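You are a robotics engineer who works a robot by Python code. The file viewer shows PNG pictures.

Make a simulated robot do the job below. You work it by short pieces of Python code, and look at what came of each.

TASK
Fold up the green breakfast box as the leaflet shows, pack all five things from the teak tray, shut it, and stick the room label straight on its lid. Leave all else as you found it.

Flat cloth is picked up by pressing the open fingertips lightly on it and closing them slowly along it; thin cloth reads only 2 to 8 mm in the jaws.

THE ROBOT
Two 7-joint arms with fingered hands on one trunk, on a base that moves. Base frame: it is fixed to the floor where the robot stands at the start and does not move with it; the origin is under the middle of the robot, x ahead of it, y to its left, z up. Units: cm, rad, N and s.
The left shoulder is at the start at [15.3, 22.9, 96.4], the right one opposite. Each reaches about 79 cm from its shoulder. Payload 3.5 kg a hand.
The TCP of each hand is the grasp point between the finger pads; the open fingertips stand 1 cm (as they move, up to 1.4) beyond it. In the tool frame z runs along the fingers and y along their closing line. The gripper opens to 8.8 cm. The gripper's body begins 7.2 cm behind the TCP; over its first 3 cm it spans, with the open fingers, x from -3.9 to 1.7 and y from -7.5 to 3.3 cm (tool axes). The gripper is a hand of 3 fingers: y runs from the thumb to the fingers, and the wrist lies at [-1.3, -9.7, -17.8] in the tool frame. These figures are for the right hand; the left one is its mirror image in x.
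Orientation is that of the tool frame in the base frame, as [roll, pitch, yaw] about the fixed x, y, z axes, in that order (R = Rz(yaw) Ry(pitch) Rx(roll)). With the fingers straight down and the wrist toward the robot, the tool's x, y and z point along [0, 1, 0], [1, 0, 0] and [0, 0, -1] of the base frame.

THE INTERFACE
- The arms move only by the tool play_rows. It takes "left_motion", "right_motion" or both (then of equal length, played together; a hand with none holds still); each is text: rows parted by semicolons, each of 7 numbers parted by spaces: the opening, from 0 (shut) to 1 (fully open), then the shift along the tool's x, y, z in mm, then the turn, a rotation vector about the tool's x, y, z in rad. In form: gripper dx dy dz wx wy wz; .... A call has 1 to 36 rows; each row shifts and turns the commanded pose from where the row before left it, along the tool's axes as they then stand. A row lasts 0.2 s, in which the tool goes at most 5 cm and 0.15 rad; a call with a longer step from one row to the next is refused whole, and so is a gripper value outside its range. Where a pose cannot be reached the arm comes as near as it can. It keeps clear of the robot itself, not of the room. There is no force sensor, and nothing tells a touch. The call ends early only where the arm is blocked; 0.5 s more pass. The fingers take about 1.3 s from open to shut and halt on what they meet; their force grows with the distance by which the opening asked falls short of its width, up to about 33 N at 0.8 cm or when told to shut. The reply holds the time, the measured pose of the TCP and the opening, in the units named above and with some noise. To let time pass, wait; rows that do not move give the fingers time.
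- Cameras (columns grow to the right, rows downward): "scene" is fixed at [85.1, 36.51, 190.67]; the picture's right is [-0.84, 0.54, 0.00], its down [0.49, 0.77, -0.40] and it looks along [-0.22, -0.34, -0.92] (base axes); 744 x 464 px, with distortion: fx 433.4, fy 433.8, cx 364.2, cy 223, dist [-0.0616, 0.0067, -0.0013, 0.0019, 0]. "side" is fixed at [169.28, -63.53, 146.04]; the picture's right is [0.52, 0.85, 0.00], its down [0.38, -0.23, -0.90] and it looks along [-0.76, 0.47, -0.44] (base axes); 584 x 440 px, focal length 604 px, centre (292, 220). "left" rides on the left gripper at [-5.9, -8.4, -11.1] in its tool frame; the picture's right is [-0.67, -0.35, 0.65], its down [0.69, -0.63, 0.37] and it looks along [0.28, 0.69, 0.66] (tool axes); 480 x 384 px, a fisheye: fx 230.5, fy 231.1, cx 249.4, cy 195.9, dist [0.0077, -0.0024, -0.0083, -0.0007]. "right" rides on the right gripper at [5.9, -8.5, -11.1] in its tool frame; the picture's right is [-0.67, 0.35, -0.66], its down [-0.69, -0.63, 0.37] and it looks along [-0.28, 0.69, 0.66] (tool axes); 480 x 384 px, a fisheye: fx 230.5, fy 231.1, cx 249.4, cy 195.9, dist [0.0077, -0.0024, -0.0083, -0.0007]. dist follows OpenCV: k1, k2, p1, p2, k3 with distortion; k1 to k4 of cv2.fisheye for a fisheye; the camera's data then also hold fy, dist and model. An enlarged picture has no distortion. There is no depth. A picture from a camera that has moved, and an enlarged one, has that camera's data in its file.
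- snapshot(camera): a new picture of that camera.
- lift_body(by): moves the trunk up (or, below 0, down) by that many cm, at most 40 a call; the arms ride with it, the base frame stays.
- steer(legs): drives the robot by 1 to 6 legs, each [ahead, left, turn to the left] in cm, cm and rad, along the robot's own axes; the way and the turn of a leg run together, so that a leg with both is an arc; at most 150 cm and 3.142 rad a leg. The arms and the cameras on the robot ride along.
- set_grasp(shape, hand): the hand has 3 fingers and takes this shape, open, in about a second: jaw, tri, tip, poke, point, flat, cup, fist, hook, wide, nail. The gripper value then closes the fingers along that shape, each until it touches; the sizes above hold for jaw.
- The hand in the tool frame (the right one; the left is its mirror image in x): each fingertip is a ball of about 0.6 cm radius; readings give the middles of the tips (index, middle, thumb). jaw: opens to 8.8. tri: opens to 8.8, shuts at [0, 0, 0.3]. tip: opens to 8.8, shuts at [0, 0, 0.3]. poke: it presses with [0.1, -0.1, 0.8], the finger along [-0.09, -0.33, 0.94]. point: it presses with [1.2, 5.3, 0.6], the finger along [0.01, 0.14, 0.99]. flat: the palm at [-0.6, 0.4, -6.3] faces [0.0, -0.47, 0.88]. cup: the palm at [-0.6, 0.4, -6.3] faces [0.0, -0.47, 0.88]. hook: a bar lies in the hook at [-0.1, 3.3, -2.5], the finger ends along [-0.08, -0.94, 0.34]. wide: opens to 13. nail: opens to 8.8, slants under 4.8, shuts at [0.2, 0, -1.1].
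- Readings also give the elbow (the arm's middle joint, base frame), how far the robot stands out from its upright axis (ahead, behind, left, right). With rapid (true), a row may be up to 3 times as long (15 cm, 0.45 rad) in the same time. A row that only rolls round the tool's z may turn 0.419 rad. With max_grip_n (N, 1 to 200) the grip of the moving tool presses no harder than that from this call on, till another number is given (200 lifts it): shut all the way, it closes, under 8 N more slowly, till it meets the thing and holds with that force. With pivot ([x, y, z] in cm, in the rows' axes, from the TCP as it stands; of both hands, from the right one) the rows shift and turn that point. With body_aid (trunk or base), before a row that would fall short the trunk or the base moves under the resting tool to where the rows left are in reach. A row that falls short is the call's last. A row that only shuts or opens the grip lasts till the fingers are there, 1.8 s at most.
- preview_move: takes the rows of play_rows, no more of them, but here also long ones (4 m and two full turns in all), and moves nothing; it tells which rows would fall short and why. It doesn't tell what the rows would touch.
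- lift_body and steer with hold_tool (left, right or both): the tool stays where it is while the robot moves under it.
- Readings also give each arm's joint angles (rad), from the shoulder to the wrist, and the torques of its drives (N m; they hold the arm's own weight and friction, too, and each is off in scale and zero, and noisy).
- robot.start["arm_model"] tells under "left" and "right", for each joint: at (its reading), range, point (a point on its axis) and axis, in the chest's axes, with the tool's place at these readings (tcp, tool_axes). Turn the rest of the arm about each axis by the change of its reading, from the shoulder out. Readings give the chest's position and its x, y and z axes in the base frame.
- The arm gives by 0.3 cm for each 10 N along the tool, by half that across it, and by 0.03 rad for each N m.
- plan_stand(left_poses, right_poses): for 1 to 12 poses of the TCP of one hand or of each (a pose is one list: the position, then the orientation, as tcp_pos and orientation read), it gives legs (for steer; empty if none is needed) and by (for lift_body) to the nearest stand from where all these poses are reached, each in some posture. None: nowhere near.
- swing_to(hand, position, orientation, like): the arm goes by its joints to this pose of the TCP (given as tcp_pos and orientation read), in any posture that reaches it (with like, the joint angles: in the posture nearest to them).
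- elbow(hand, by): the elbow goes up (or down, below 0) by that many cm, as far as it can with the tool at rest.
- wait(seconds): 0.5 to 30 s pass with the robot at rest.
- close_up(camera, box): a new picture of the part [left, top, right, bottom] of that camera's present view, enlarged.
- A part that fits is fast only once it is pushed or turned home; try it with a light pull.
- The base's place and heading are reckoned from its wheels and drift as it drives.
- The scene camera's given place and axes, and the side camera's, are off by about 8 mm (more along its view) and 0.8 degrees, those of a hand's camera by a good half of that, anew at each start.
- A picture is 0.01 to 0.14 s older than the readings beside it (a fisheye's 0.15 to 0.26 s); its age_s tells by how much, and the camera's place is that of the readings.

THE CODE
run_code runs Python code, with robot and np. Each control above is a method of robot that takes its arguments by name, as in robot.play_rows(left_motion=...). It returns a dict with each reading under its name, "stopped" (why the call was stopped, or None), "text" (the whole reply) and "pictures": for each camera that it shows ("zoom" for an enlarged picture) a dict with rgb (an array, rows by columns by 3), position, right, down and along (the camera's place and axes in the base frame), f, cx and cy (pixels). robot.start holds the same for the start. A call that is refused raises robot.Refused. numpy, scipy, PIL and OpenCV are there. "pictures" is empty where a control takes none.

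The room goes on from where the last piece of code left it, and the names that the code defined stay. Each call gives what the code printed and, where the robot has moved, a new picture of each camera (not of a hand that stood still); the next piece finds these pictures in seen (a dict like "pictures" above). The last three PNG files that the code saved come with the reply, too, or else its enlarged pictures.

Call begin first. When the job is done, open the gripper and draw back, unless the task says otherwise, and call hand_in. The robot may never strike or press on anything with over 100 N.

Request:
begin()

```text
The code runs in /workdir/runs/start0.
clock: 0.0
left_tcp_pos: [46.34, 6.24, 108.39]
left_orientation: [-3.141, -0.002, 1.571]
left_gripper_width: 8.77
left_shape: jaw
left_fingertips: [[-0.53, 4.84, 0.24], [0.82, 4.96, 0.3], [-0.01, -5.0, 0.12]]
left_joint angles: [2.834, 1.093, -1.391, 1.864, 2.552, -2.091, 2.098]
left_joint torques: [6.45, 1.43, 2.96, -3.13, -0.43, -0.17, 0.05]
left_elbow: [32.54, 34.88, 118.14]
right_tcp_pos: [43.55, -37.93, 108.59]
right_orientation: [-3.139, -0.002, 1.569]
right_gripper_width: 8.79
right_shape: jaw
right_fingertips: [[0.51, 4.9, 0.23], [-0.86, 4.94, 0.31], [0.03, -5.03, 0.15]]
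right_joint angles: [1.206, 2.506, -0.269, 1.815, 2.779, -1.573, 0.738]
right_joint torques: [1.41, 6.61, 3.24, -3.51, -0.11, 0.37, -0.07]
right_elbow: [8.01, -44.73, 113.86]
trunk travel left (down, up): [-5.0, 40.5]
robot x, y, heading: [-0.09, 0.38, -0.002]
stands out: [52.7, 24.7, 40.7, 52.1]
chest position: [10.01, 0.01, 94.77]
chest axes: [[0.9083, 0.0004, -0.4182], [0.0, 1.0, 0.0009], [0.4182, -0.0008, 0.9083]]
at 0 s; pictures: scene, right, left, side
```

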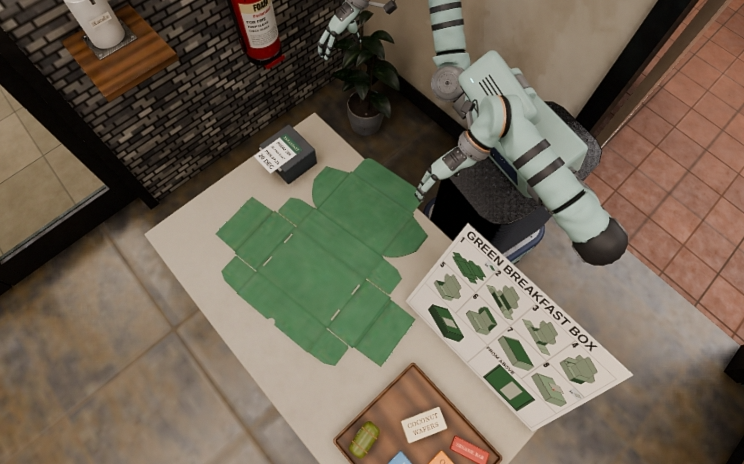

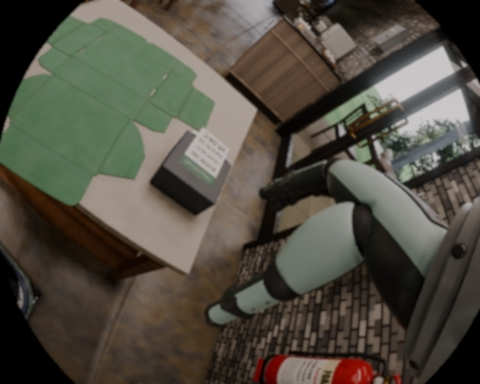

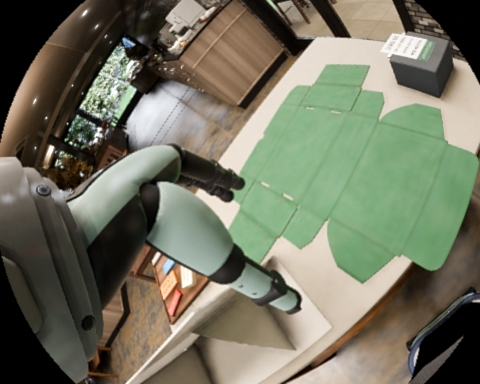

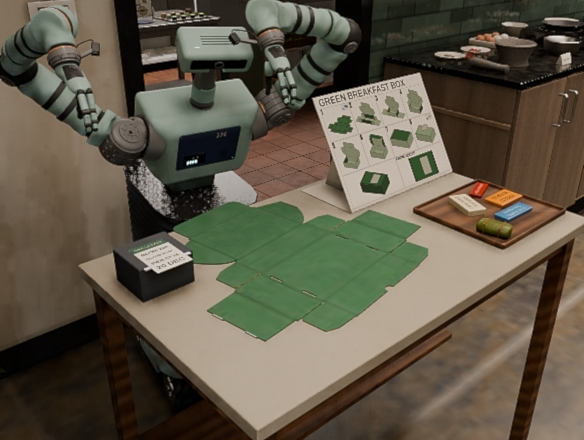

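```python
from PIL import Image
import cv2
print(robot.start.keys())
for k,v in robot.start['pictures'].items():
    print(k,{a:(b if a!='rgb' else b.shape) for a,b in v.items()})
r=robot.close_up(camera='scene',box=[400,215,640,440])
Image.fromarray(r['pictures']['zoom']['rgb']).save('a.png')
print(r['pictures']['zoom']['rgb'].shape, r['text'])
r=robot.close_up(camera='side',box=[305,65,460,215])
Image.fromarray(r['pictures']['zoom']['rgb']).save('b.png')
print(robot.start['arm_model'])
```

```text
dict_keys(['stopped', 'text', 'clock', 'left_tcp_pos', 'left_orientation', 'left_gripper_width', 'left_shape', 'left_fingertips', 'left_joint angles', 'left_joint torques', 'left_elbow', 'right_tcp_pos', 'right_orientation', 'right_gripper_width', 'right_shape', 'right_fingertips', 'right_joint angles', 'right_joint torques', 'right_elbow', 'trunk travel left (down, up)', 'robot x, y, heading', 'stands out', 'chest position', 'chest axes', 'pictures', 'arm_model'])
scene {'position': array([ 85.1 ,  36.51, 190.67]), 'right': array([-0.8432,  0.5376,  0.    ]), 'down': array([ 0.4921,  0.7718, -0.4027]), 'along': array([-0.2165, -0.3395, -0.9154]), 'f': 433.4, 'cx': 364.2, 'cy': 223.0, 'fy': 433.8, 'dist': array([-0.0616,  0.0067, -0.0013,  0.0019,  0.    ]), 'model': 'radial', 'age_s': 0.12, 'rgb': (464, 744, 3)}
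right {'position': array([ 35.14, -31.96, 119.75]), 'right': array([ 0.3473, -0.6731,  0.653 ]), 'down': array([-0.6317, -0.6825, -0.3677]), 'along': array([ 0.6931, -0.2848, -0.6622]), 'f': 230.5, 'cx': 249.4, 'cy': 195.9, 'fy': 231.1, 'dist': array([ 0.0077, -0.0024, -0.0083, -0.0007]), 'model': 'fisheye', 'age_s': 0.237, 'rgb': (384, 480, 3)}
left {'position': array([ 37.89,   0.53, 119.33]), 'right': array([-0.35  , -0.6694, -0.6554]), 'down': array([-0.63  ,  0.6859, -0.3641]), 'along': array([ 0.6933,  0.2854, -0.6618]), 'f': 230.5, 'cx': 249.4, 'cy': 195.9, 'fy': 231.1, 'dist': array([ 0.0077, -0.0024, -0.0083, -0.0007]), 'model': 'fisheye', 'age_s': 0.228, 'rgb': (384, 480, 3)}
side {'position': array([169.28, -63.53, 146.04]), 'right': array([0.5219, 0.853 , 0.    ]), 'down': array([ 0.3792, -0.232 , -0.8958]), 'along': array([-0.7641,  0.4675, -0.4445]), 'f': 604.4, 'cx': 292.0, 'cy': 220.0, 'age_s': 0.106, 'rgb': (440, 584, 3)}
(462, 744, 3) 1.97 times; it has an f, cx and cy of its own
{'left': {'at': [2.83389, 1.09327, -1.3912, 1.86436, 2.55097, -2.09143, 2.09719], 'range': [[-1.15192, 2.96706], [-0.40143, 2.56563], [-2.56563, 2.56563], [0.03491, 2.51327], [-2.86234, 2.86234], [-2.86234, 2.86234], [-3.00197, 3.00197]], 'point': [[3.6, 17.38, -0.01], [4.19, 22.98, 3.7], [6.08, 27.35, 11.38], [10.6, 35.03, 30.7], [11.01, 26.71, 35.47], [10.57, 7.76, 39.75], [15.42, 7.75, 37.16]], 'axis': [[0.0008, -0.9556, -0.2947], [-0.9542, -0.0889, 0.2856], [-0.2092, -0.4839, -0.8498], [0.9771, -0.068, -0.2018], [0.0224, 0.9752, -0.2203], [-0.7937, 0.4351, -0.4252], [-0.8822, 0.0007, 0.471]], 'slides': [False, False, False, False, False, False, False], 'tcp': [26.85, 6.47, 27.7], 'tool_axes': [[0.0004, 1.0, -0.0008], [0.907, 0.0, 0.4211], [0.4211, -0.0009, -0.907]]}, 'right':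 {'at': [1.2055, 2.50594, -0.26948, 1.81479, 2.77926, -1.57202, 0.73793], 'range': [[-1.15192, 2.96706], [-0.40143, 2.56563], [-2.56563, 2.56563], [0.03491, 2.51327], [-2.86234, 2.86234], [-2.86234, 2.86234], [-3.00197, 3.00197]], 'point': [[3.58, -17.22, 0.01], [5.44, -23.58, 1.25], [0.41, -29.96, 5.21], [-9.75, -44.57, 16.87], [-4.9, -44.09, 25.14], [7.93, -39.03, 38.84], [12.78, -39.03, 36.25]], 'axis': [[-0.0015, -0.9551, 0.2963], [-0.3538, -0.2766, -0.8935], [-0.5561, -0.7059, 0.4387], [-0.6307, 0.7022, 0.3304], [0.6595, 0.2607, 0.705], [0.7151, -0.6415, 0.2777], [0.882, -0.0006, -0.4713]], 'slides': [False, False, False, False, False, False, False], 'tcp': [24.2, -37.77, 26.78], 'tool_axes': [[0.001, 1.0, 0.0005], [0.9072, -0.0011, 0.4207], [0.4207, 0.0, -0.9072]]}}
at 0 s; pictures: a.png, b.png
```

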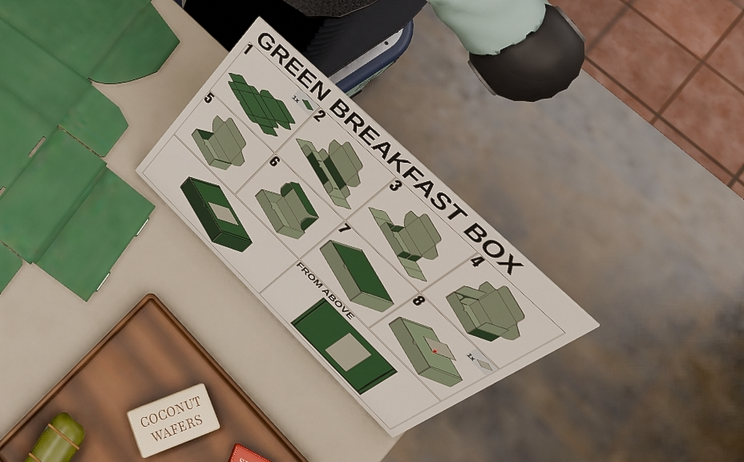

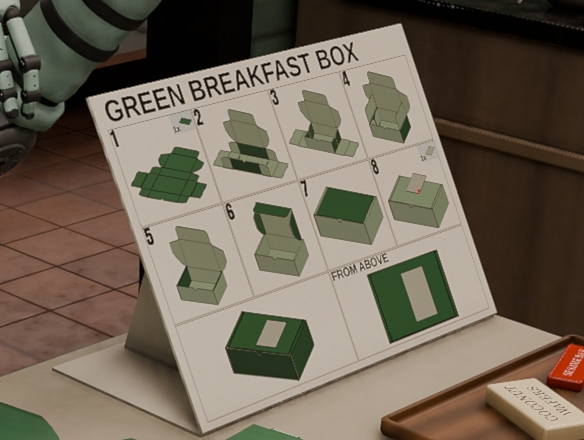

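```python
def zoom(cam,box,name=None):
    r=robot.close_up(camera=cam,box=box)
    p=r['pictures']['zoom']
    if name: Image.fromarray(p['rgb']).save(name)
    return p
def up(a,s): return cv2.resize(a,None,fx=s,fy=s,interpolation=cv2.INTER_CUBIC)
p1=zoom('side',[325,90,395,143]); 
p2=zoom('side',[375,80,445,133]);
p3=zoom('side',[335,125,405,178]);
p4=zoom('side',[385,112,455,165]);
im=np.vstack([np.hstack([p1['rgb'],p2['rgb']]),np.hstack([p3['rgb'],p4['rgb']])])
Image.fromarray(up(im,1.3)).save('a.png')
p=zoom('side',[345,145,455,215]);Image.fromarray(up(p['rgb'],1.5)).save('b.png')
```

```text
at 0 s; pictures: a.png, b.png
```

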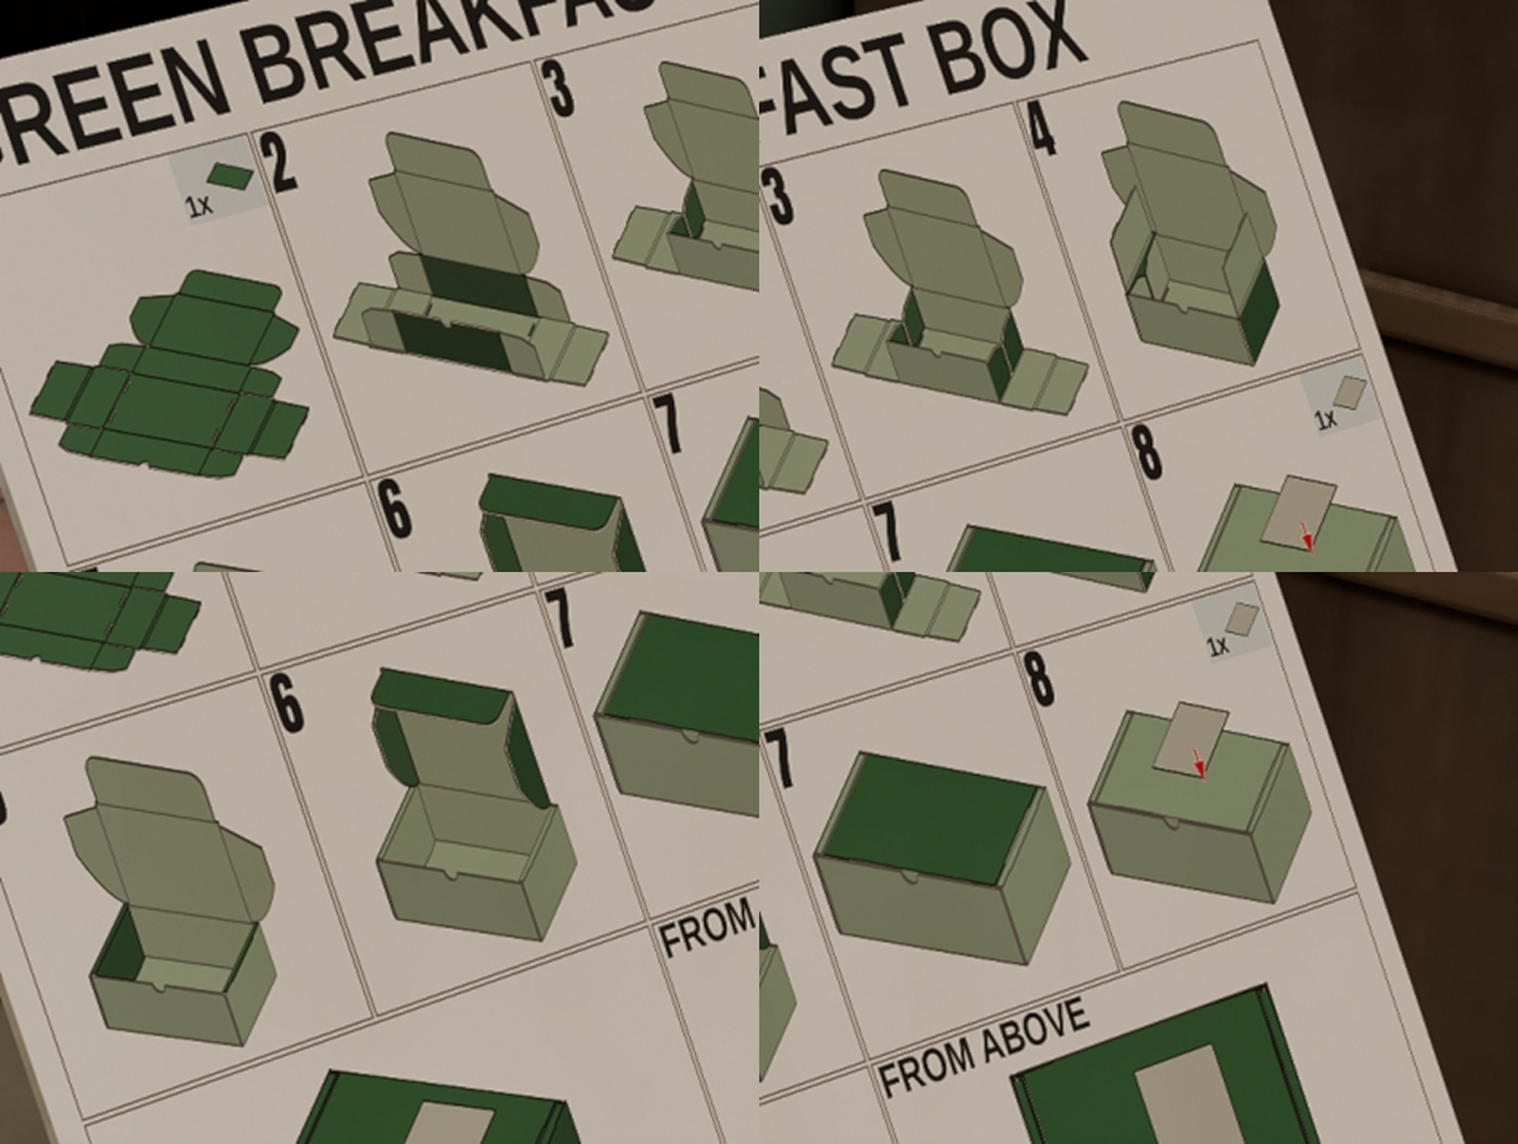

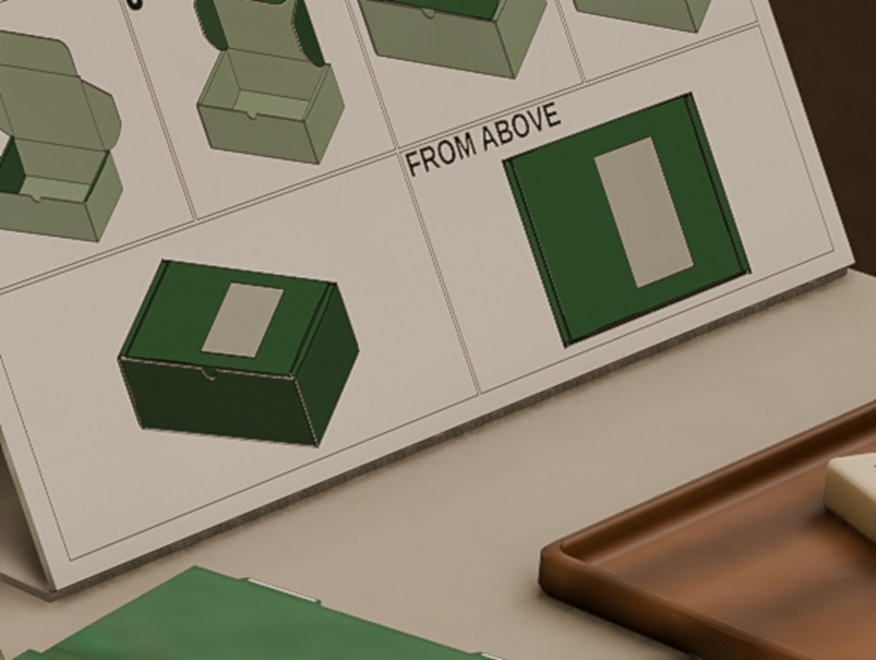

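```python
S0=zoom('scene',[200,140,450,380],None); print({a:(b if a!='rgb' else b.shape) for a,b in S0.items()})
Image.fromarray(up(S0['rgb'],2)).save('a.png')
D0=zoom('side',[160,185,440,350],None); print({a:(b if a!='rgb' else b.shape) for a,b in D0.items()})
Image.fromarray(up(D0['rgb'],2)).save('b.png')
```

```text
{'position': array([ 85.1 ,  36.51, 190.67]), 'right': array([-0.8432,  0.5376,  0.    ]), 'down': array([ 0.4921,  0.7718, -0.4027]), 'along': array([-0.2165, -0.3395, -0.9154]), 'f': 820.2, 'cx': 448.7, 'cy': 158.6, 'age_s': 0.12, 'rgb': (462, 744, 3)}
{'position': array([169.28, -63.53, 146.04]), 'right': array([0.5219, 0.853 , 0.    ]), 'down': array([ 0.3792, -0.232 , -0.8958]), 'along': array([-0.7641,  0.4675, -0.4445]), 'f': 1260.7, 'cx': 275.3, 'cy': 120.9, 'age_s': 0.106, 'rgb': (440, 584, 3)}
at 0 s; pictures: a.png, b.png
```

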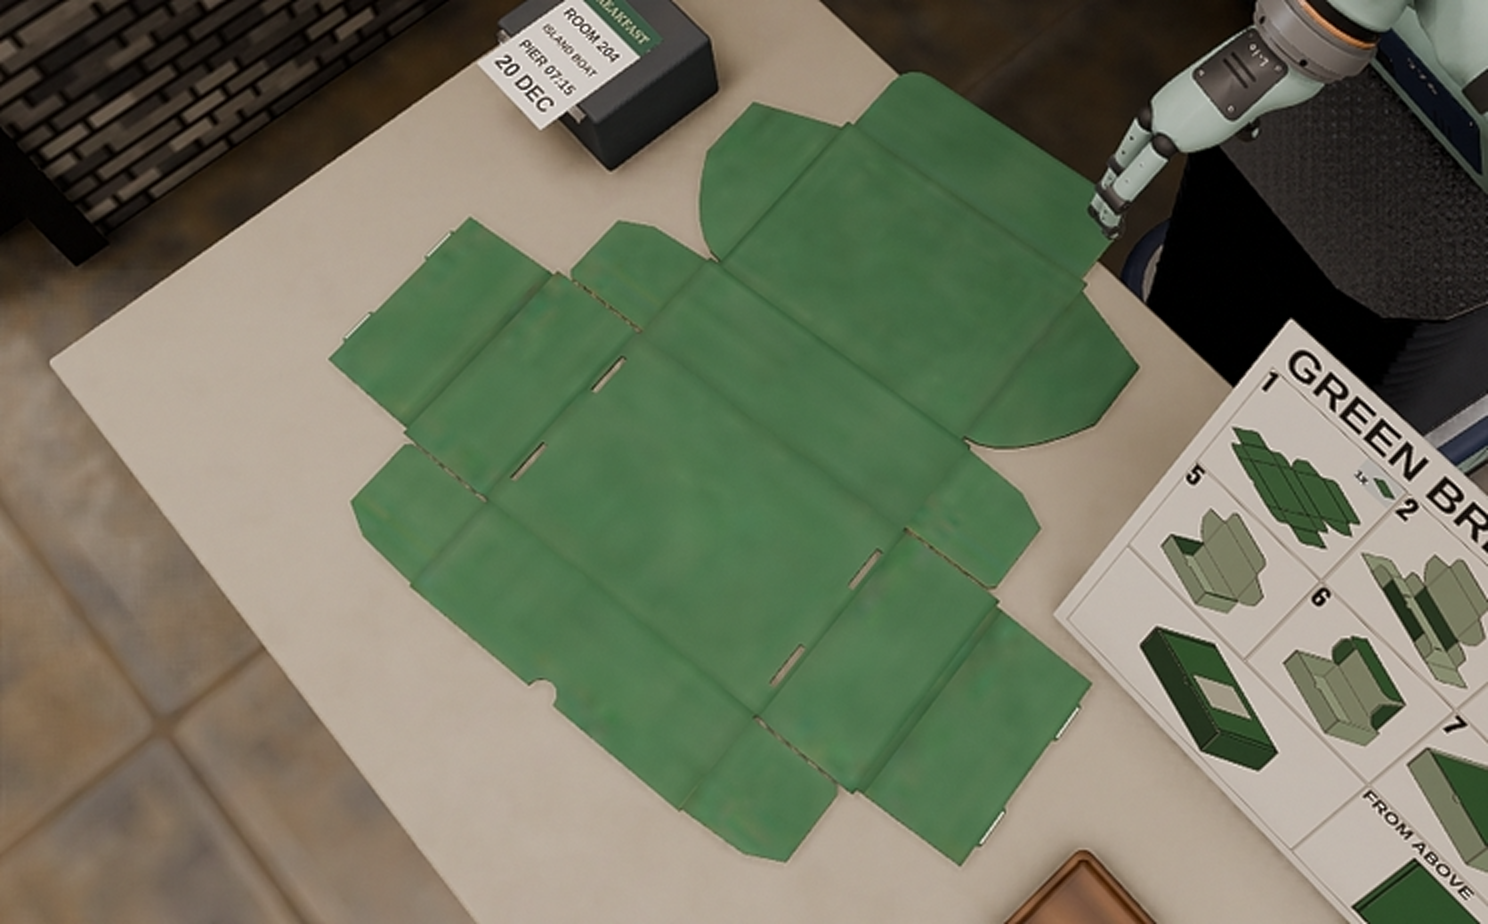

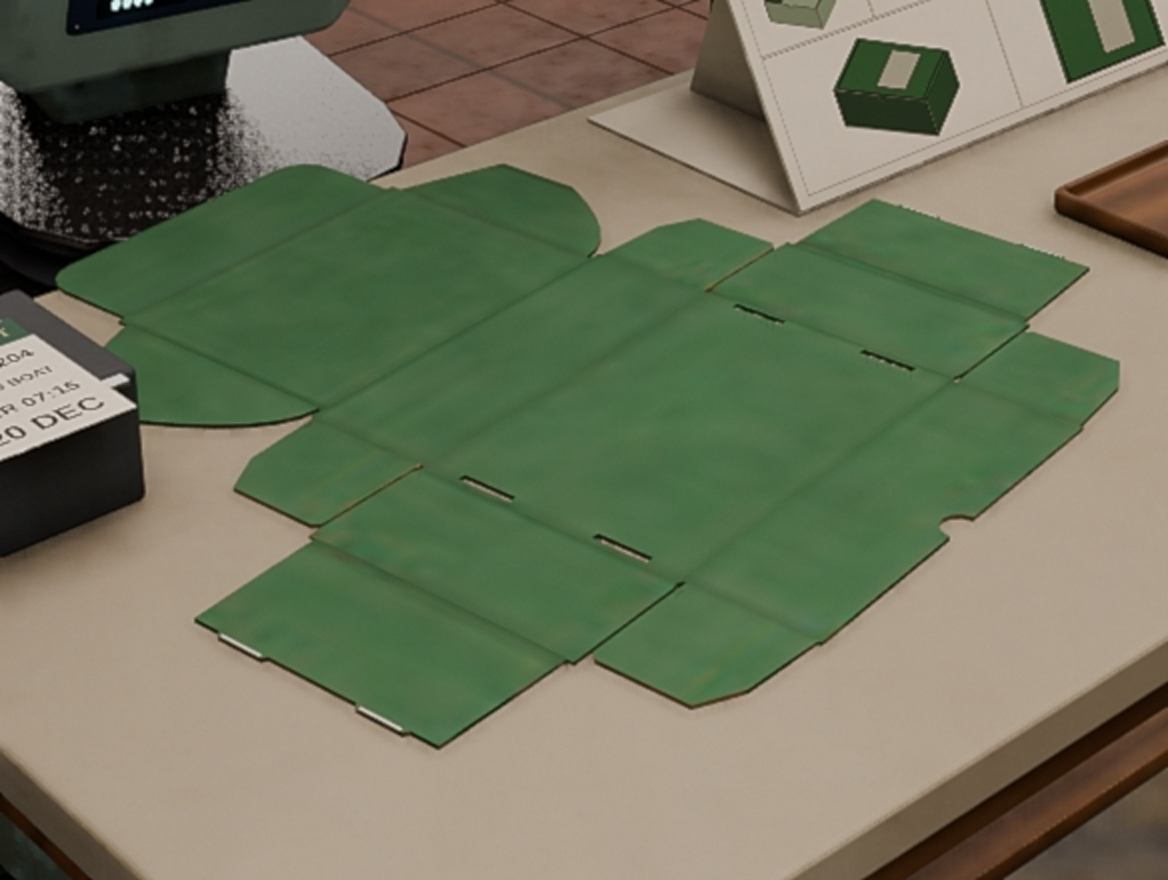

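```python
from scipy.spatial.transform import Rotation as Rot
from scipy.optimize import least_squares
np.set_printoptions(precision=2,suppress=True,linewidth=160)
def camR(p): 
    R=np.array([p['right'],p['down'],p['along']],float)
    U,_,V=np.linalg.svd(R); return U@V
def Kmat(p): return np.array([[p['f'],0,p['cx']],[0,p.get('fy',p['f']),p['cy']],[0,0,1.]])
def ray(p,u,v):
    m=p.get('model')
    pt=np.array([[[u,v]]],float)
    if m=='fisheye': n=cv2.fisheye.undistortPoints(pt,Kmat(p),np.array(p['dist'],float))[0,0]
    elif m=='radial': n=cv2.undistortPoints(pt,Kmat(p),np.array(p['dist'],float))[0,0]
    else: n=np.array([(u-p['cx'])/p['f'],(v-p['cy'])/p.get('fy',p['f'])])
    d=camR(p).T@np.array([n[0],n[1],1.]); return np.array(p['position'],float),d/np.linalg.norm(d)
def proj(p,P):
    P=np.atleast_2d(np.array(P,float)); c=(P-np.array(p['position']))@camR(p).T
    m=p.get('model'); K=Kmat(p)
    if m=='fisheye':
        r=np.hypot(c[:,0],c[:,1]); th=np.arctan2(r,c[:,2]); k=p['dist']
        td=th*(1+k[0]*th**2+k[1]*th**4+k[2]*th**6+k[3]*th**8)
        x=c[:,0]/np.maximum(r,1e-9)*td; y=c[:,1]/np.maximum(r,1e-9)*td
    else:
        x=c[:,0]/c[:,2]; y=c[:,1]/c[:,2]
        if m=='radial':
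            k1,k2,p1,p2,k3=p['dist']; r2=x*x+y*y; s=1+k1*r2+k2*r2**2+k3*r2**3
            x,y=x*s+2*p1*x*y+p2*(r2+2*x*x), y*s+p1*(r2+2*y*y)+2*p2*x*y
    return np.stack([K[0,0]*x+K[0,2],K[1,1]*y+K[1,2]],1)
def onz(p,u,v,z):
    o,d=ray(p,u,v); return o+d*(z-o[2])/d[2]
def tri(*obs):
    A=np.zeros((3,3));b=np.zeros(3);rs=[]
    for p,u,v in obs:
        o,d=ray(p,u,v); M=np.eye(3)-np.outer(d,d); A+=M;b+=M@o; rs.append((o,M))
    X=np.linalg.solve(A,b); return X,[round(float(np.linalg.norm(M@(X-o))),2) for o,M in rs]
pairs={'Rin_back':((470,217),(195,621)),'Rin_front':((329,358),(438,745)),'Lin_back':((1091,683),(874,199)),'Lin_front':((961,865),(1089,269)),
'base_RB':((641,331),(421,466)),'base_RF':((486,499),(683,583)),'base_LB':((905,529),(708,290)),'base_LF':((756,717),(956,379)),
'lid_RB':((719,262),(317,411)),'lid_LB':((965,438),(594,255)),'dustL':((1139,368),(502,164)),'fw_R':((411,585),(823,644)),'fw_L':((681,810),(1082,428))}
for k,(a,b) in pairs.items():
    X,e=tri((S0,(a[0]+.5)/2-.5,(a[1]+.5)/2-.5),(D0,(b[0]+.5)/2-.5,(b[1]+.5)/2-.5)); print(k,X,e)
```

```text
Rin_back [ 81.75 -28.45  81.06] [0.09, 0.09]
Rin_front [ 95.41 -23.61  81.23] [0.17, 0.17]
Lin_back [62.39 24.94 80.73] [0.21, 0.21]
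Lin_front [76.01 29.89 80.59] [0.28, 0.28]
base_RB [ 75.4  -13.45  80.99] [0.14, 0.14]
base_RF [90.63 -8.13 80.99] [0.21, 0.21]
base_LB [67.19  9.4  80.9 ] [0.16, 0.16]
base_LF [82.33 14.85 80.86] [0.27, 0.27]
lid_RB [ 67.79 -15.31  80.87] [0.16, 0.16]
lid_LB [60.12  6.18 80.95] [0.03, 0.03]
dustL [46.41  8.29 80.76] [0.2, 0.2]
fw_R [97.69 -5.44 80.9 ] [0.24, 0.24]
fw_L [89.39 17.29 80.7 ] [0.32, 0.32]
at 0 s; pictures: none, as the robot has not moved
```

```python
def frame(c,th):
    return np.array(c,float),np.array([[np.cos(th),-np.sin(th),0],[np.sin(th),np.cos(th),0],[0,0,1.]])
def topview(p,c,th,z,ur,vr,s=12,grid=5):
    # picture: up = +u (box ahead), left = +v
    c0,R=frame([c[0],c[1],0],th)
    us=np.arange(ur[1],ur[0],-1/s); vs=np.arange(vr[1],vr[0],-1/s)
    V,U=np.meshgrid(vs,us)
    P=np.stack([U.ravel(),V.ravel(),np.full(U.size,z)],1)@R.T+c0
    uv=proj(p,P).astype(np.float32)
    im=cv2.remap(p['rgb'],uv[:,0].reshape(U.shape),uv[:,1].reshape(U.shape),cv2.INTER_CUBIC)
    if grid:
        ov=im.copy()
        for u in np.arange(np.ceil(ur[0]/grid)*grid,ur[1],grid):
            y=int(round((ur[1]-u)*s)); cv2.line(ov,(0,y),(im.shape[1],y),(255,255,0),1); cv2.putText(im,f'{u:g}',(2,y-2),0,.45,(255,0,0),1);cv2.putText(ov,f'{u:g}',(2,y-2),0,.45,(255,0,0),1)
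        for v in np.arange(np.ceil(vr[0]/grid)*grid,vr[1],grid):
            x=int(round((vr[1]-v)*s)); cv2.line(ov,(x,0),(x,im.shape[0]),(255,255,0),1); cv2.putText(im,f'{v:g}',(x+2,12),0,.45,(255,0,0),1);cv2.putText(ov,f'{v:g}',(x+2,12),0,.45,(255,0,0),1)
        im=cv2.addWeighted(im,.75,ov,.25,0)
    return im
def save(im,n): Image.fromarray(im).save(n)
C=np.array([78.9,0.67]); TH=np.radians(19.7)
save(topview(S0,C,TH,80.9,(-45,22),(-34,34),s=18),'a.png')
SC=robot.start['pictures']['scene']
save(topview(SC,(0,0),0,80.8,(20,130),(-70,90),s=8,grid=10),'b.png')
```

```text
at 0 s; pictures: a.png, b.png
```

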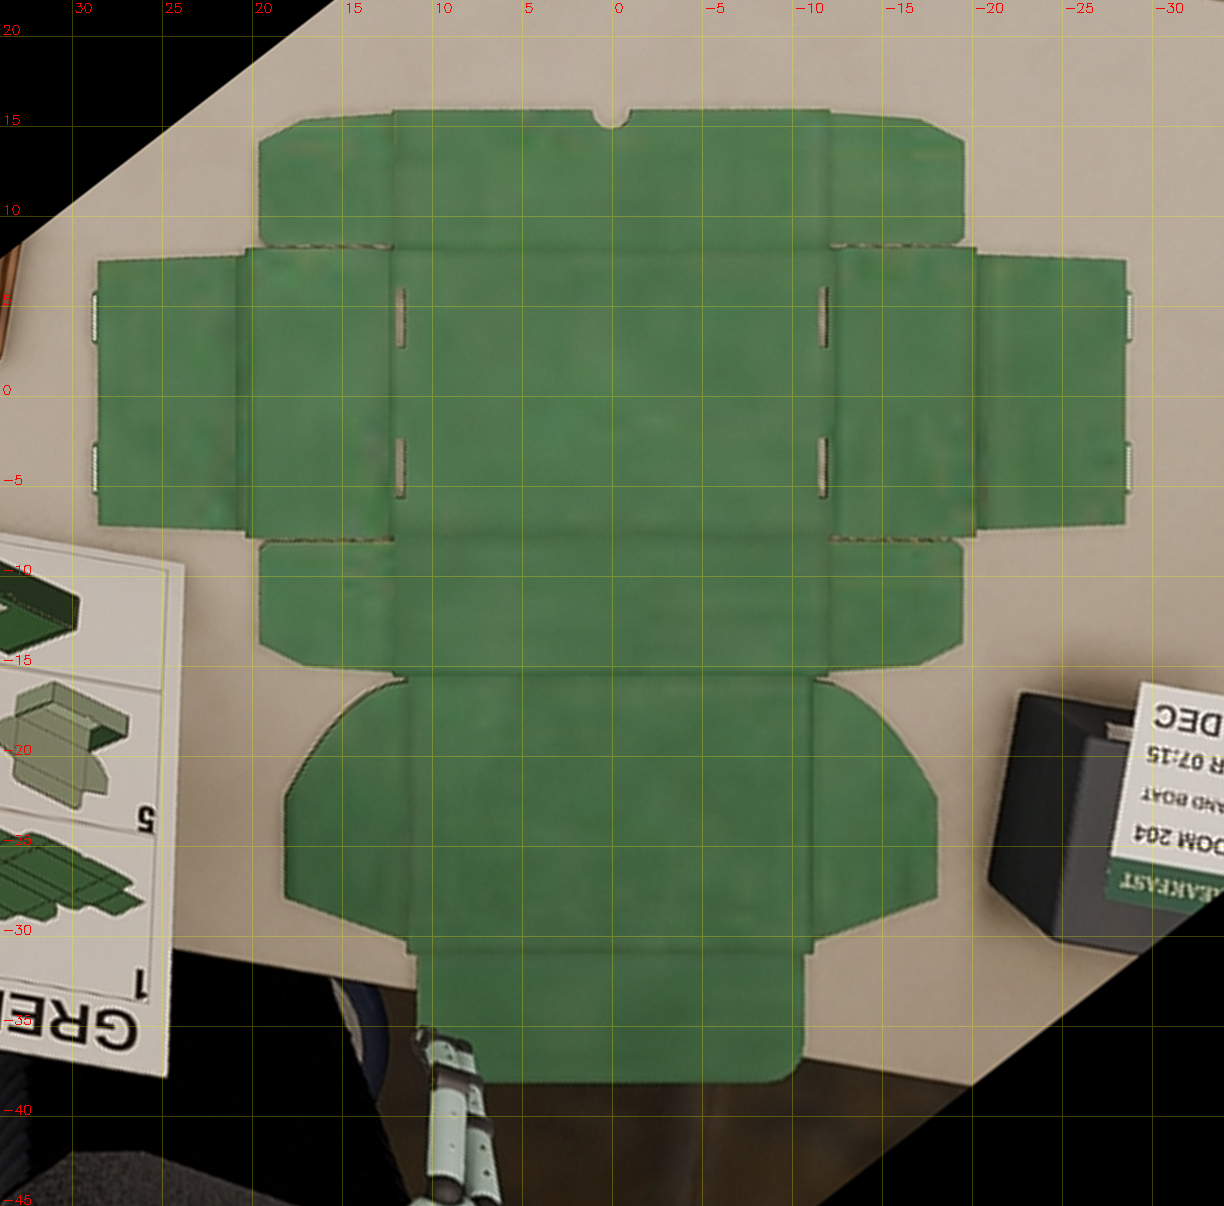

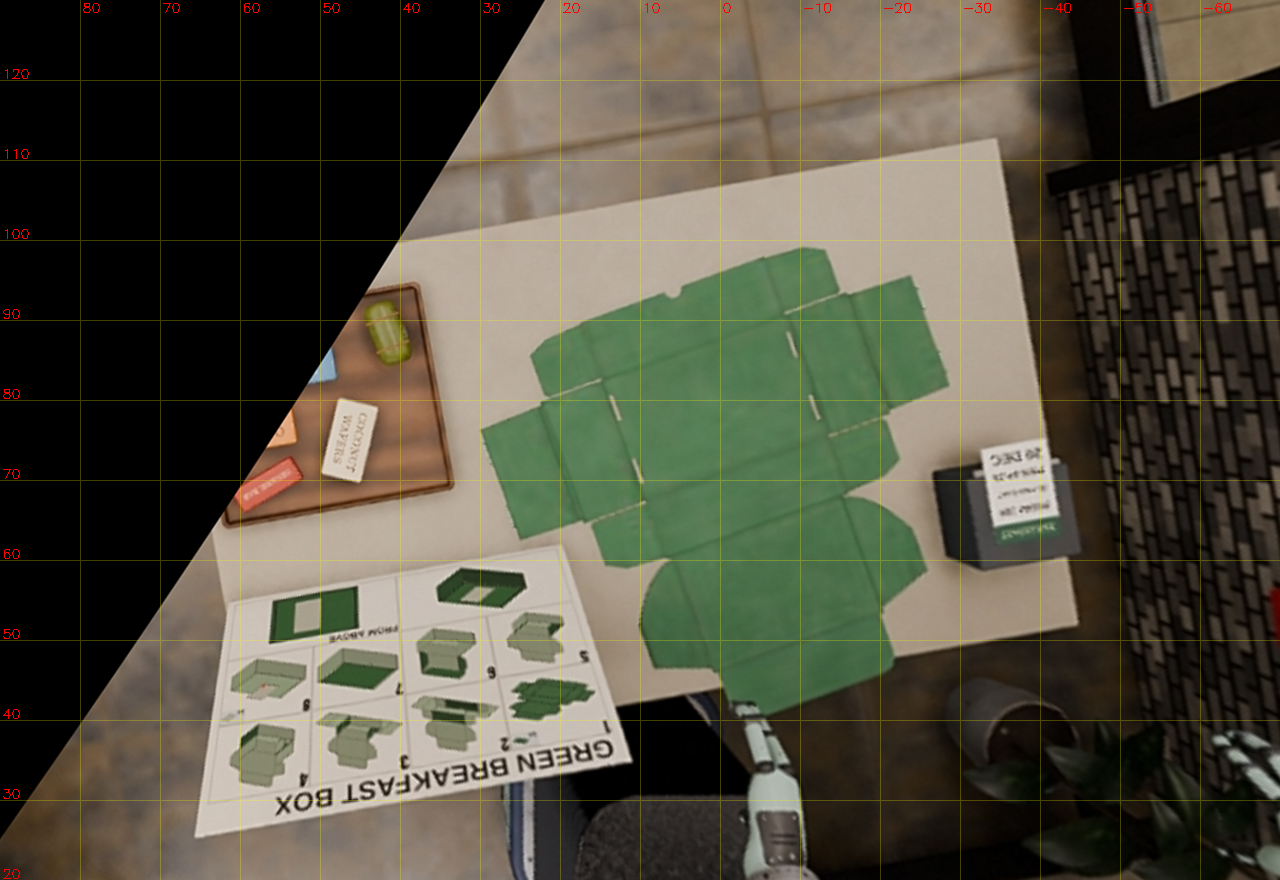

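```python
def mosaic(ims,cols=2,s=1.0):
    h=max(i.shape[0] for i in ims); w=max(i.shape[1] for i in ims)
    rows=(len(ims)+cols-1)//cols
    M=np.zeros((rows*h,cols*w,3),np.uint8)
    for k,i in enumerate(ims): M[(k//cols)*h:(k//cols)*h+i.shape[0],(k%cols)*w:(k%cols)*w+i.shape[1]]=i
    return up(M,s) if s!=1 else M
ZT=zoom('side',[405,160,575,270]); ZP=zoom('side',[105,220,205,305]); ZE=zoom('side',[200,280,297,353]); ZF=zoom('side',[320,250,417,323])
save(mosaic([ZT['rgb'],ZP['rgb'],ZE['rgb'],ZF['rgb']],2,1.3),'a.png')
ZP2=zoom('scene',[230,110,354,190]); ZT2=zoom('scene',[325,355,510,464]); ZR=zoom('scene',[400,40,640,290]); 
save(mosaic([ZP2['rgb'],ZT2['rgb'],ZR['rgb'],zoom('side',[80,200,400,440])['rgb']],2,1.0),'b.png')
```

```text
at 0 s; pictures: a.png, b.png
```

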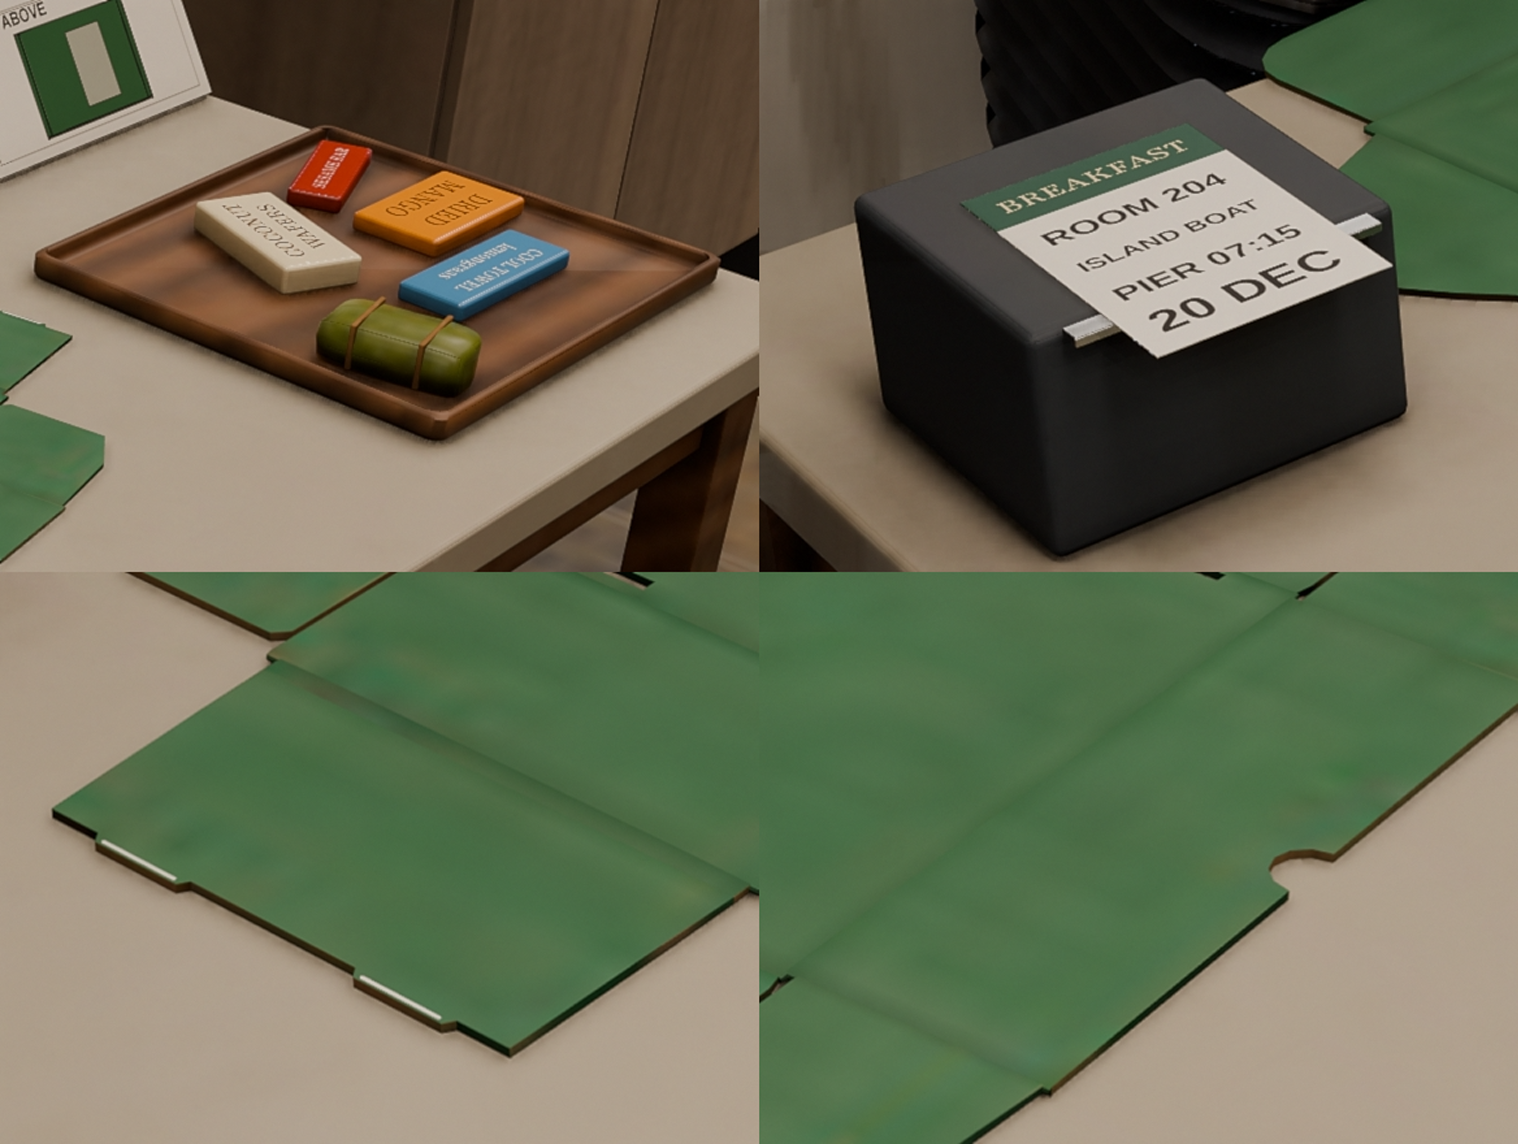

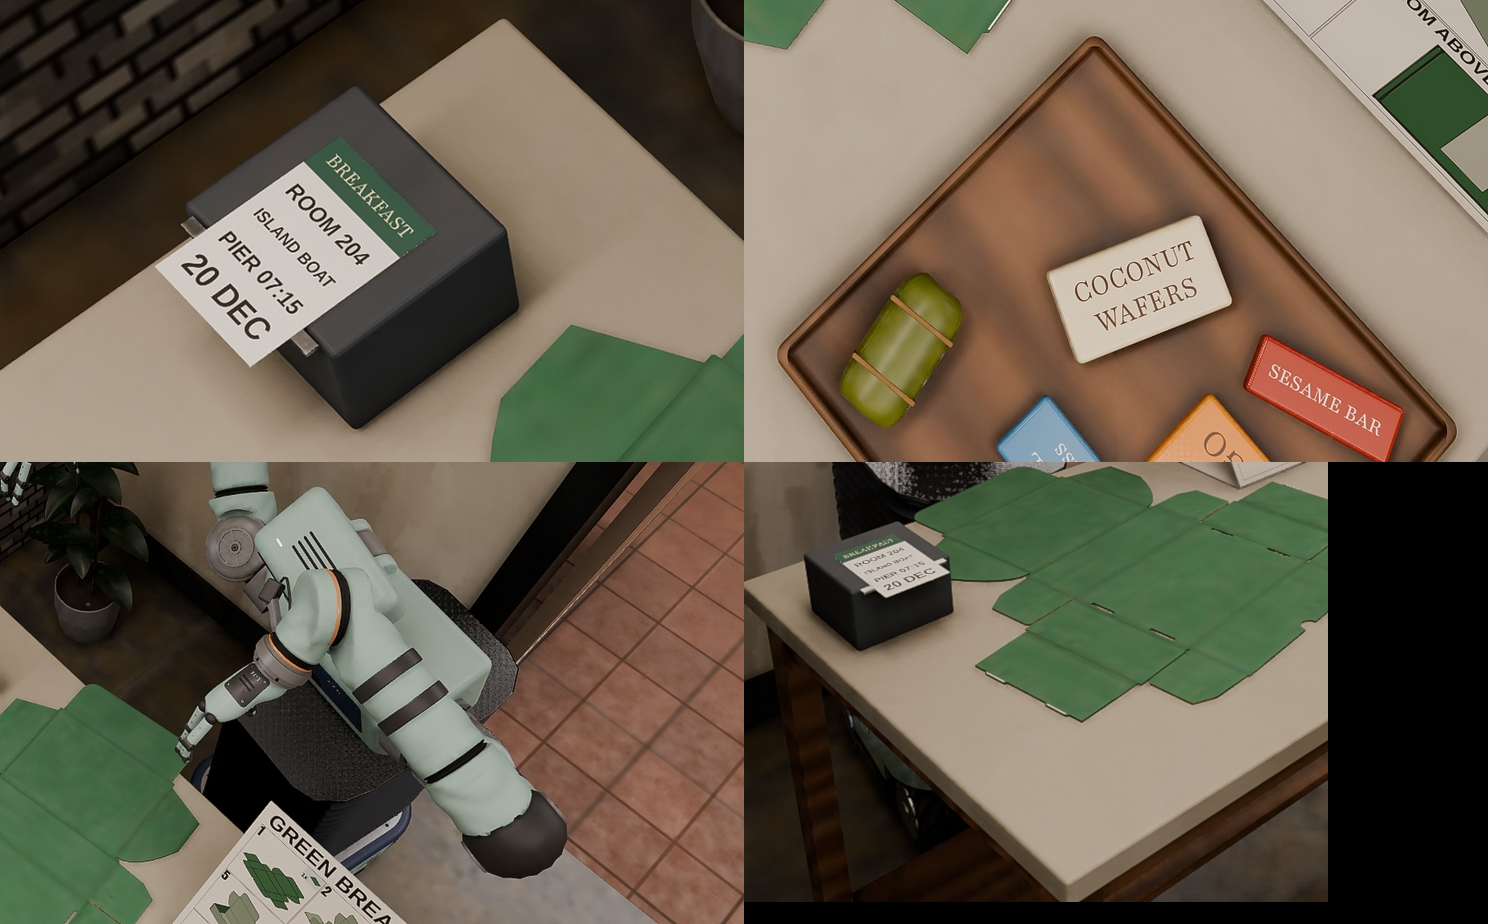

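```python
ST=dict(robot.start)
def upd(r):
    for k,v in r.items():
        if k not in('pictures',): ST[k]=v
    return r
def RPY(o): return Rot.from_euler('xyz',o).as_matrix()
def pose(h): return np.array(ST[h+'_tcp_pos'],float),RPY(ST[h+'_orientation'])
def show():
    for h in('left','right'):
        print(h,np.array(ST[h+'_tcp_pos']),np.round(ST[h+'_orientation'],3).tolist(),'w',ST[h+'_gripper_width'],ST[h+'_shape'],'q',np.array(ST[h+'_joint angles']),'elb',np.array(ST[h+'_elbow']))
    print('chest',ST['chest position'],ST['chest axes'][0],'trunk',ST['trunk travel left (down, up)'],'base',ST['robot x, y, heading'],'t',ST['clock'],'out',ST['stands out'])
r=upd(robot.lift_body(by=20)); print(r['text']); 
```

```text
clock: 3.0
left_tcp_pos: [46.45, 6.16, 128.27]
left_orientation: [3.141, -0.002, 1.571]
left_gripper_width: 8.77
left_shape: jaw
left_fingertips: [[-0.53, 4.84, 0.24], [0.82, 4.96, 0.3], [-0.01, -5.0, 0.12]]
left_joint angles: [2.436, 0.986, -1.555, 1.71, 2.286, -1.738, 1.766]
left_joint torques: [8.06, 2.72, 3.46, -2.82, -0.31, -0.15, 0.09]
left_elbow: [24.72, 33.35, 141.43]
right_tcp_pos: [43.64, -37.98, 128.33]
right_orientation: [-3.139, -0.002, 1.571]
right_gripper_width: 8.8
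right_shape: jaw
right_fingertips: [[0.51, 4.9, 0.23], [-0.86, 4.94, 0.31], [0.03, -5.03, 0.15]]
right_joint angles: [0.255, 2.356, 0.192, 1.66, 2.599, -1.353, 0.682]
right_joint torques: [6.38, 8.22, 3.6, -3.37, -0.12, 0.31, -0.05]
right_elbow: [6.35, -44.63, 138.95]
trunk travel left (down, up): [-25.0, 20.5]
robot x, y, heading: [-0.09, 0.38, -0.002]
stands out: [52.9, 23.0, 39.8, 52.3]
chest position: [0.75, -0.11, 117.23]
chest axes: [[0.9932, 0.0002, -0.1165], [0.0, 1.0, 0.001], [0.1165, -0.001, 0.9932]]
at 3 s; pictures: scene, right, left, side
```

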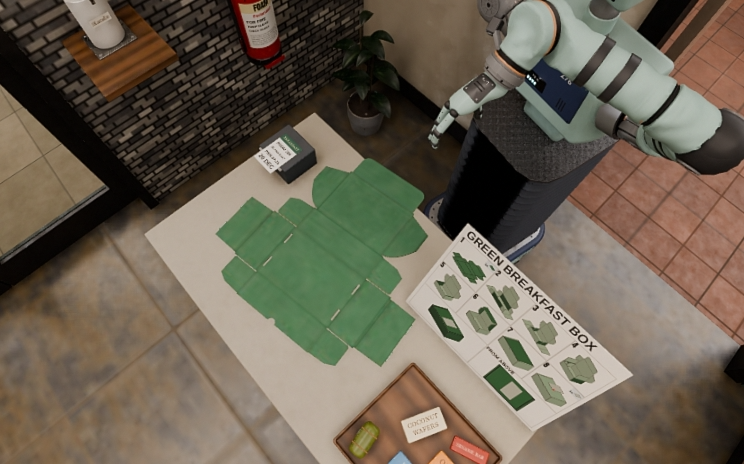

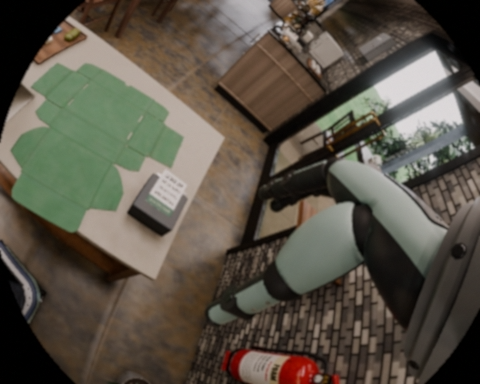

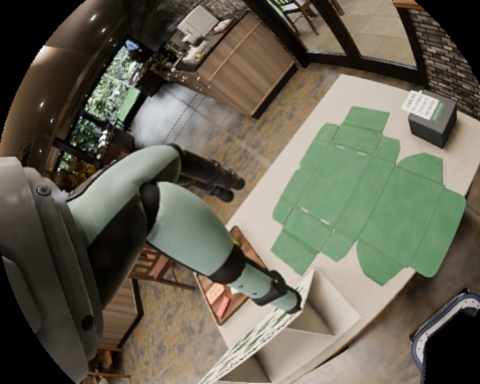

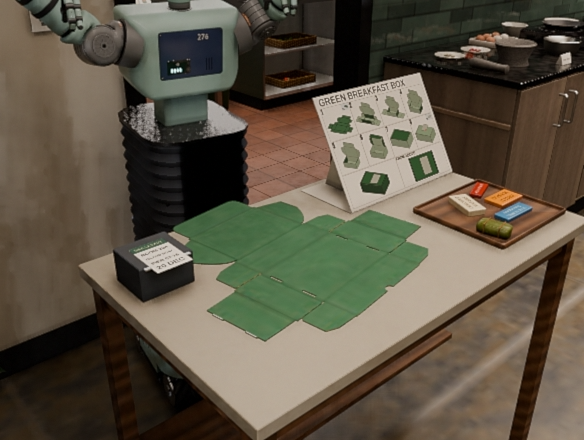

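```python
P=r['pictures']
def topview2(p,z,ur,vr,s,grid):
    im=topview(p,(0,0),0,z,ur,vr,s,0)
    us=np.arange(ur[1],ur[0],-1/s); vs=np.arange(vr[1],vr[0],-1/s); V,U=np.meshgrid(vs,us)
    c=(np.stack([U,V,np.full(U.shape,z)],-1)-np.array(p['position']))@camR(p).T
    ang=np.arctan2(np.hypot(c[...,0],c[...,1]),c[...,2])
    im[ang>(1.25 if p.get('model')=='fisheye' else .85)]=0
    for u in np.arange(np.ceil(ur[0]/grid)*grid,ur[1],grid):
        y=int(round((ur[1]-u)*s)); cv2.line(im,(0,y),(im.shape[1],y),(160,160,0),1); cv2.putText(im,f'{u:g}',(2,y-2),0,.45,(255,0,0),1)
    for v in np.arange(np.ceil(vr[0]/grid)*grid,vr[1],grid):
        x=int(round((vr[1]-v)*s)); cv2.line(im,(x,0),(x,im.shape[0]),(160,160,0),1); cv2.putText(im,f'{v:g}',(x+2,12),0,.45,(255,0,0),1)
    return im
save(mosaic([topview2(P[c],0,(-100,280),(-130,250),1.8,50) for c in('scene','side','left','right')]),'a.png')
for uv in [(385,53),(520,85),(584,80)]: print(onz(P['side'],*uv,90))
for uv in [(316,113),(145,234)]: print('table',onz(P['scene'],*uv,80.7))
for uv in [(78,264),(257,434),(584,218)]: print('table',onz(P['side'],*uv,80.7))
print(tri((P['scene'],469,223),(P['side'],311,96)),tri((P['scene'],633,374),(P['side'],419,72)),tri((P['scene'],406,301),(P['side'],352,211)))
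```

```text
Traceback (most recent call last):
  File "code8", line 14, in <module>
    save(mosaic([topview2(P[c],0,(-100,280),(-130,250),1.8,50) for c in('scene','side','left','right')]),'a.png')
                          ~^^^
KeyError: 'scene'
at 3 s; pictures: none, as the robot has not moved
```

```python
P=dict(seen)
save(mosaic([topview2(P[c],0,(-100,280),(-130,250),1.8,50) for c in('scene','side','left','right')]),'a.png')
for uv in [(385,53),(520,85),(584,80)]: print(onz(P['side'],*uv,90))
for uv in [(316,113),(145,234)]: print('table',onz(P['scene'],*uv,80.7))
for uv in [(78,264),(257,434),(584,218)]: print('table',onz(P['side'],*uv,80.7))
print(tri((P['scene'],469,223),(P['side'],311,96)),tri((P['scene'],633,374),(P['side'],419,72)),tri((P['scene'],406,301),(P['side'],352,211)))
```

```text
[-55.03 125.03  90.  ]
[ 19.82 129.31  90.  ]
[ 27.47 157.15  90.  ]
table [ 51.62 -44.15  80.7 ]
table [112.55 -34.33  80.7 ]
table [ 51.18 -44.48  80.7 ]
table [112.66 -34.71  80.7 ]
table [93.34 66.75 80.7 ]
(array([ 46.54,  17.26, 107.15]), [0.2, 0.2]) (array([ 39.46,  58.7 , 106.92]), [0.01, 0.01]) (array([61.79, 19.93, 81.34]), [0.22, 0.22])
at 3 s; pictures: a.png
```

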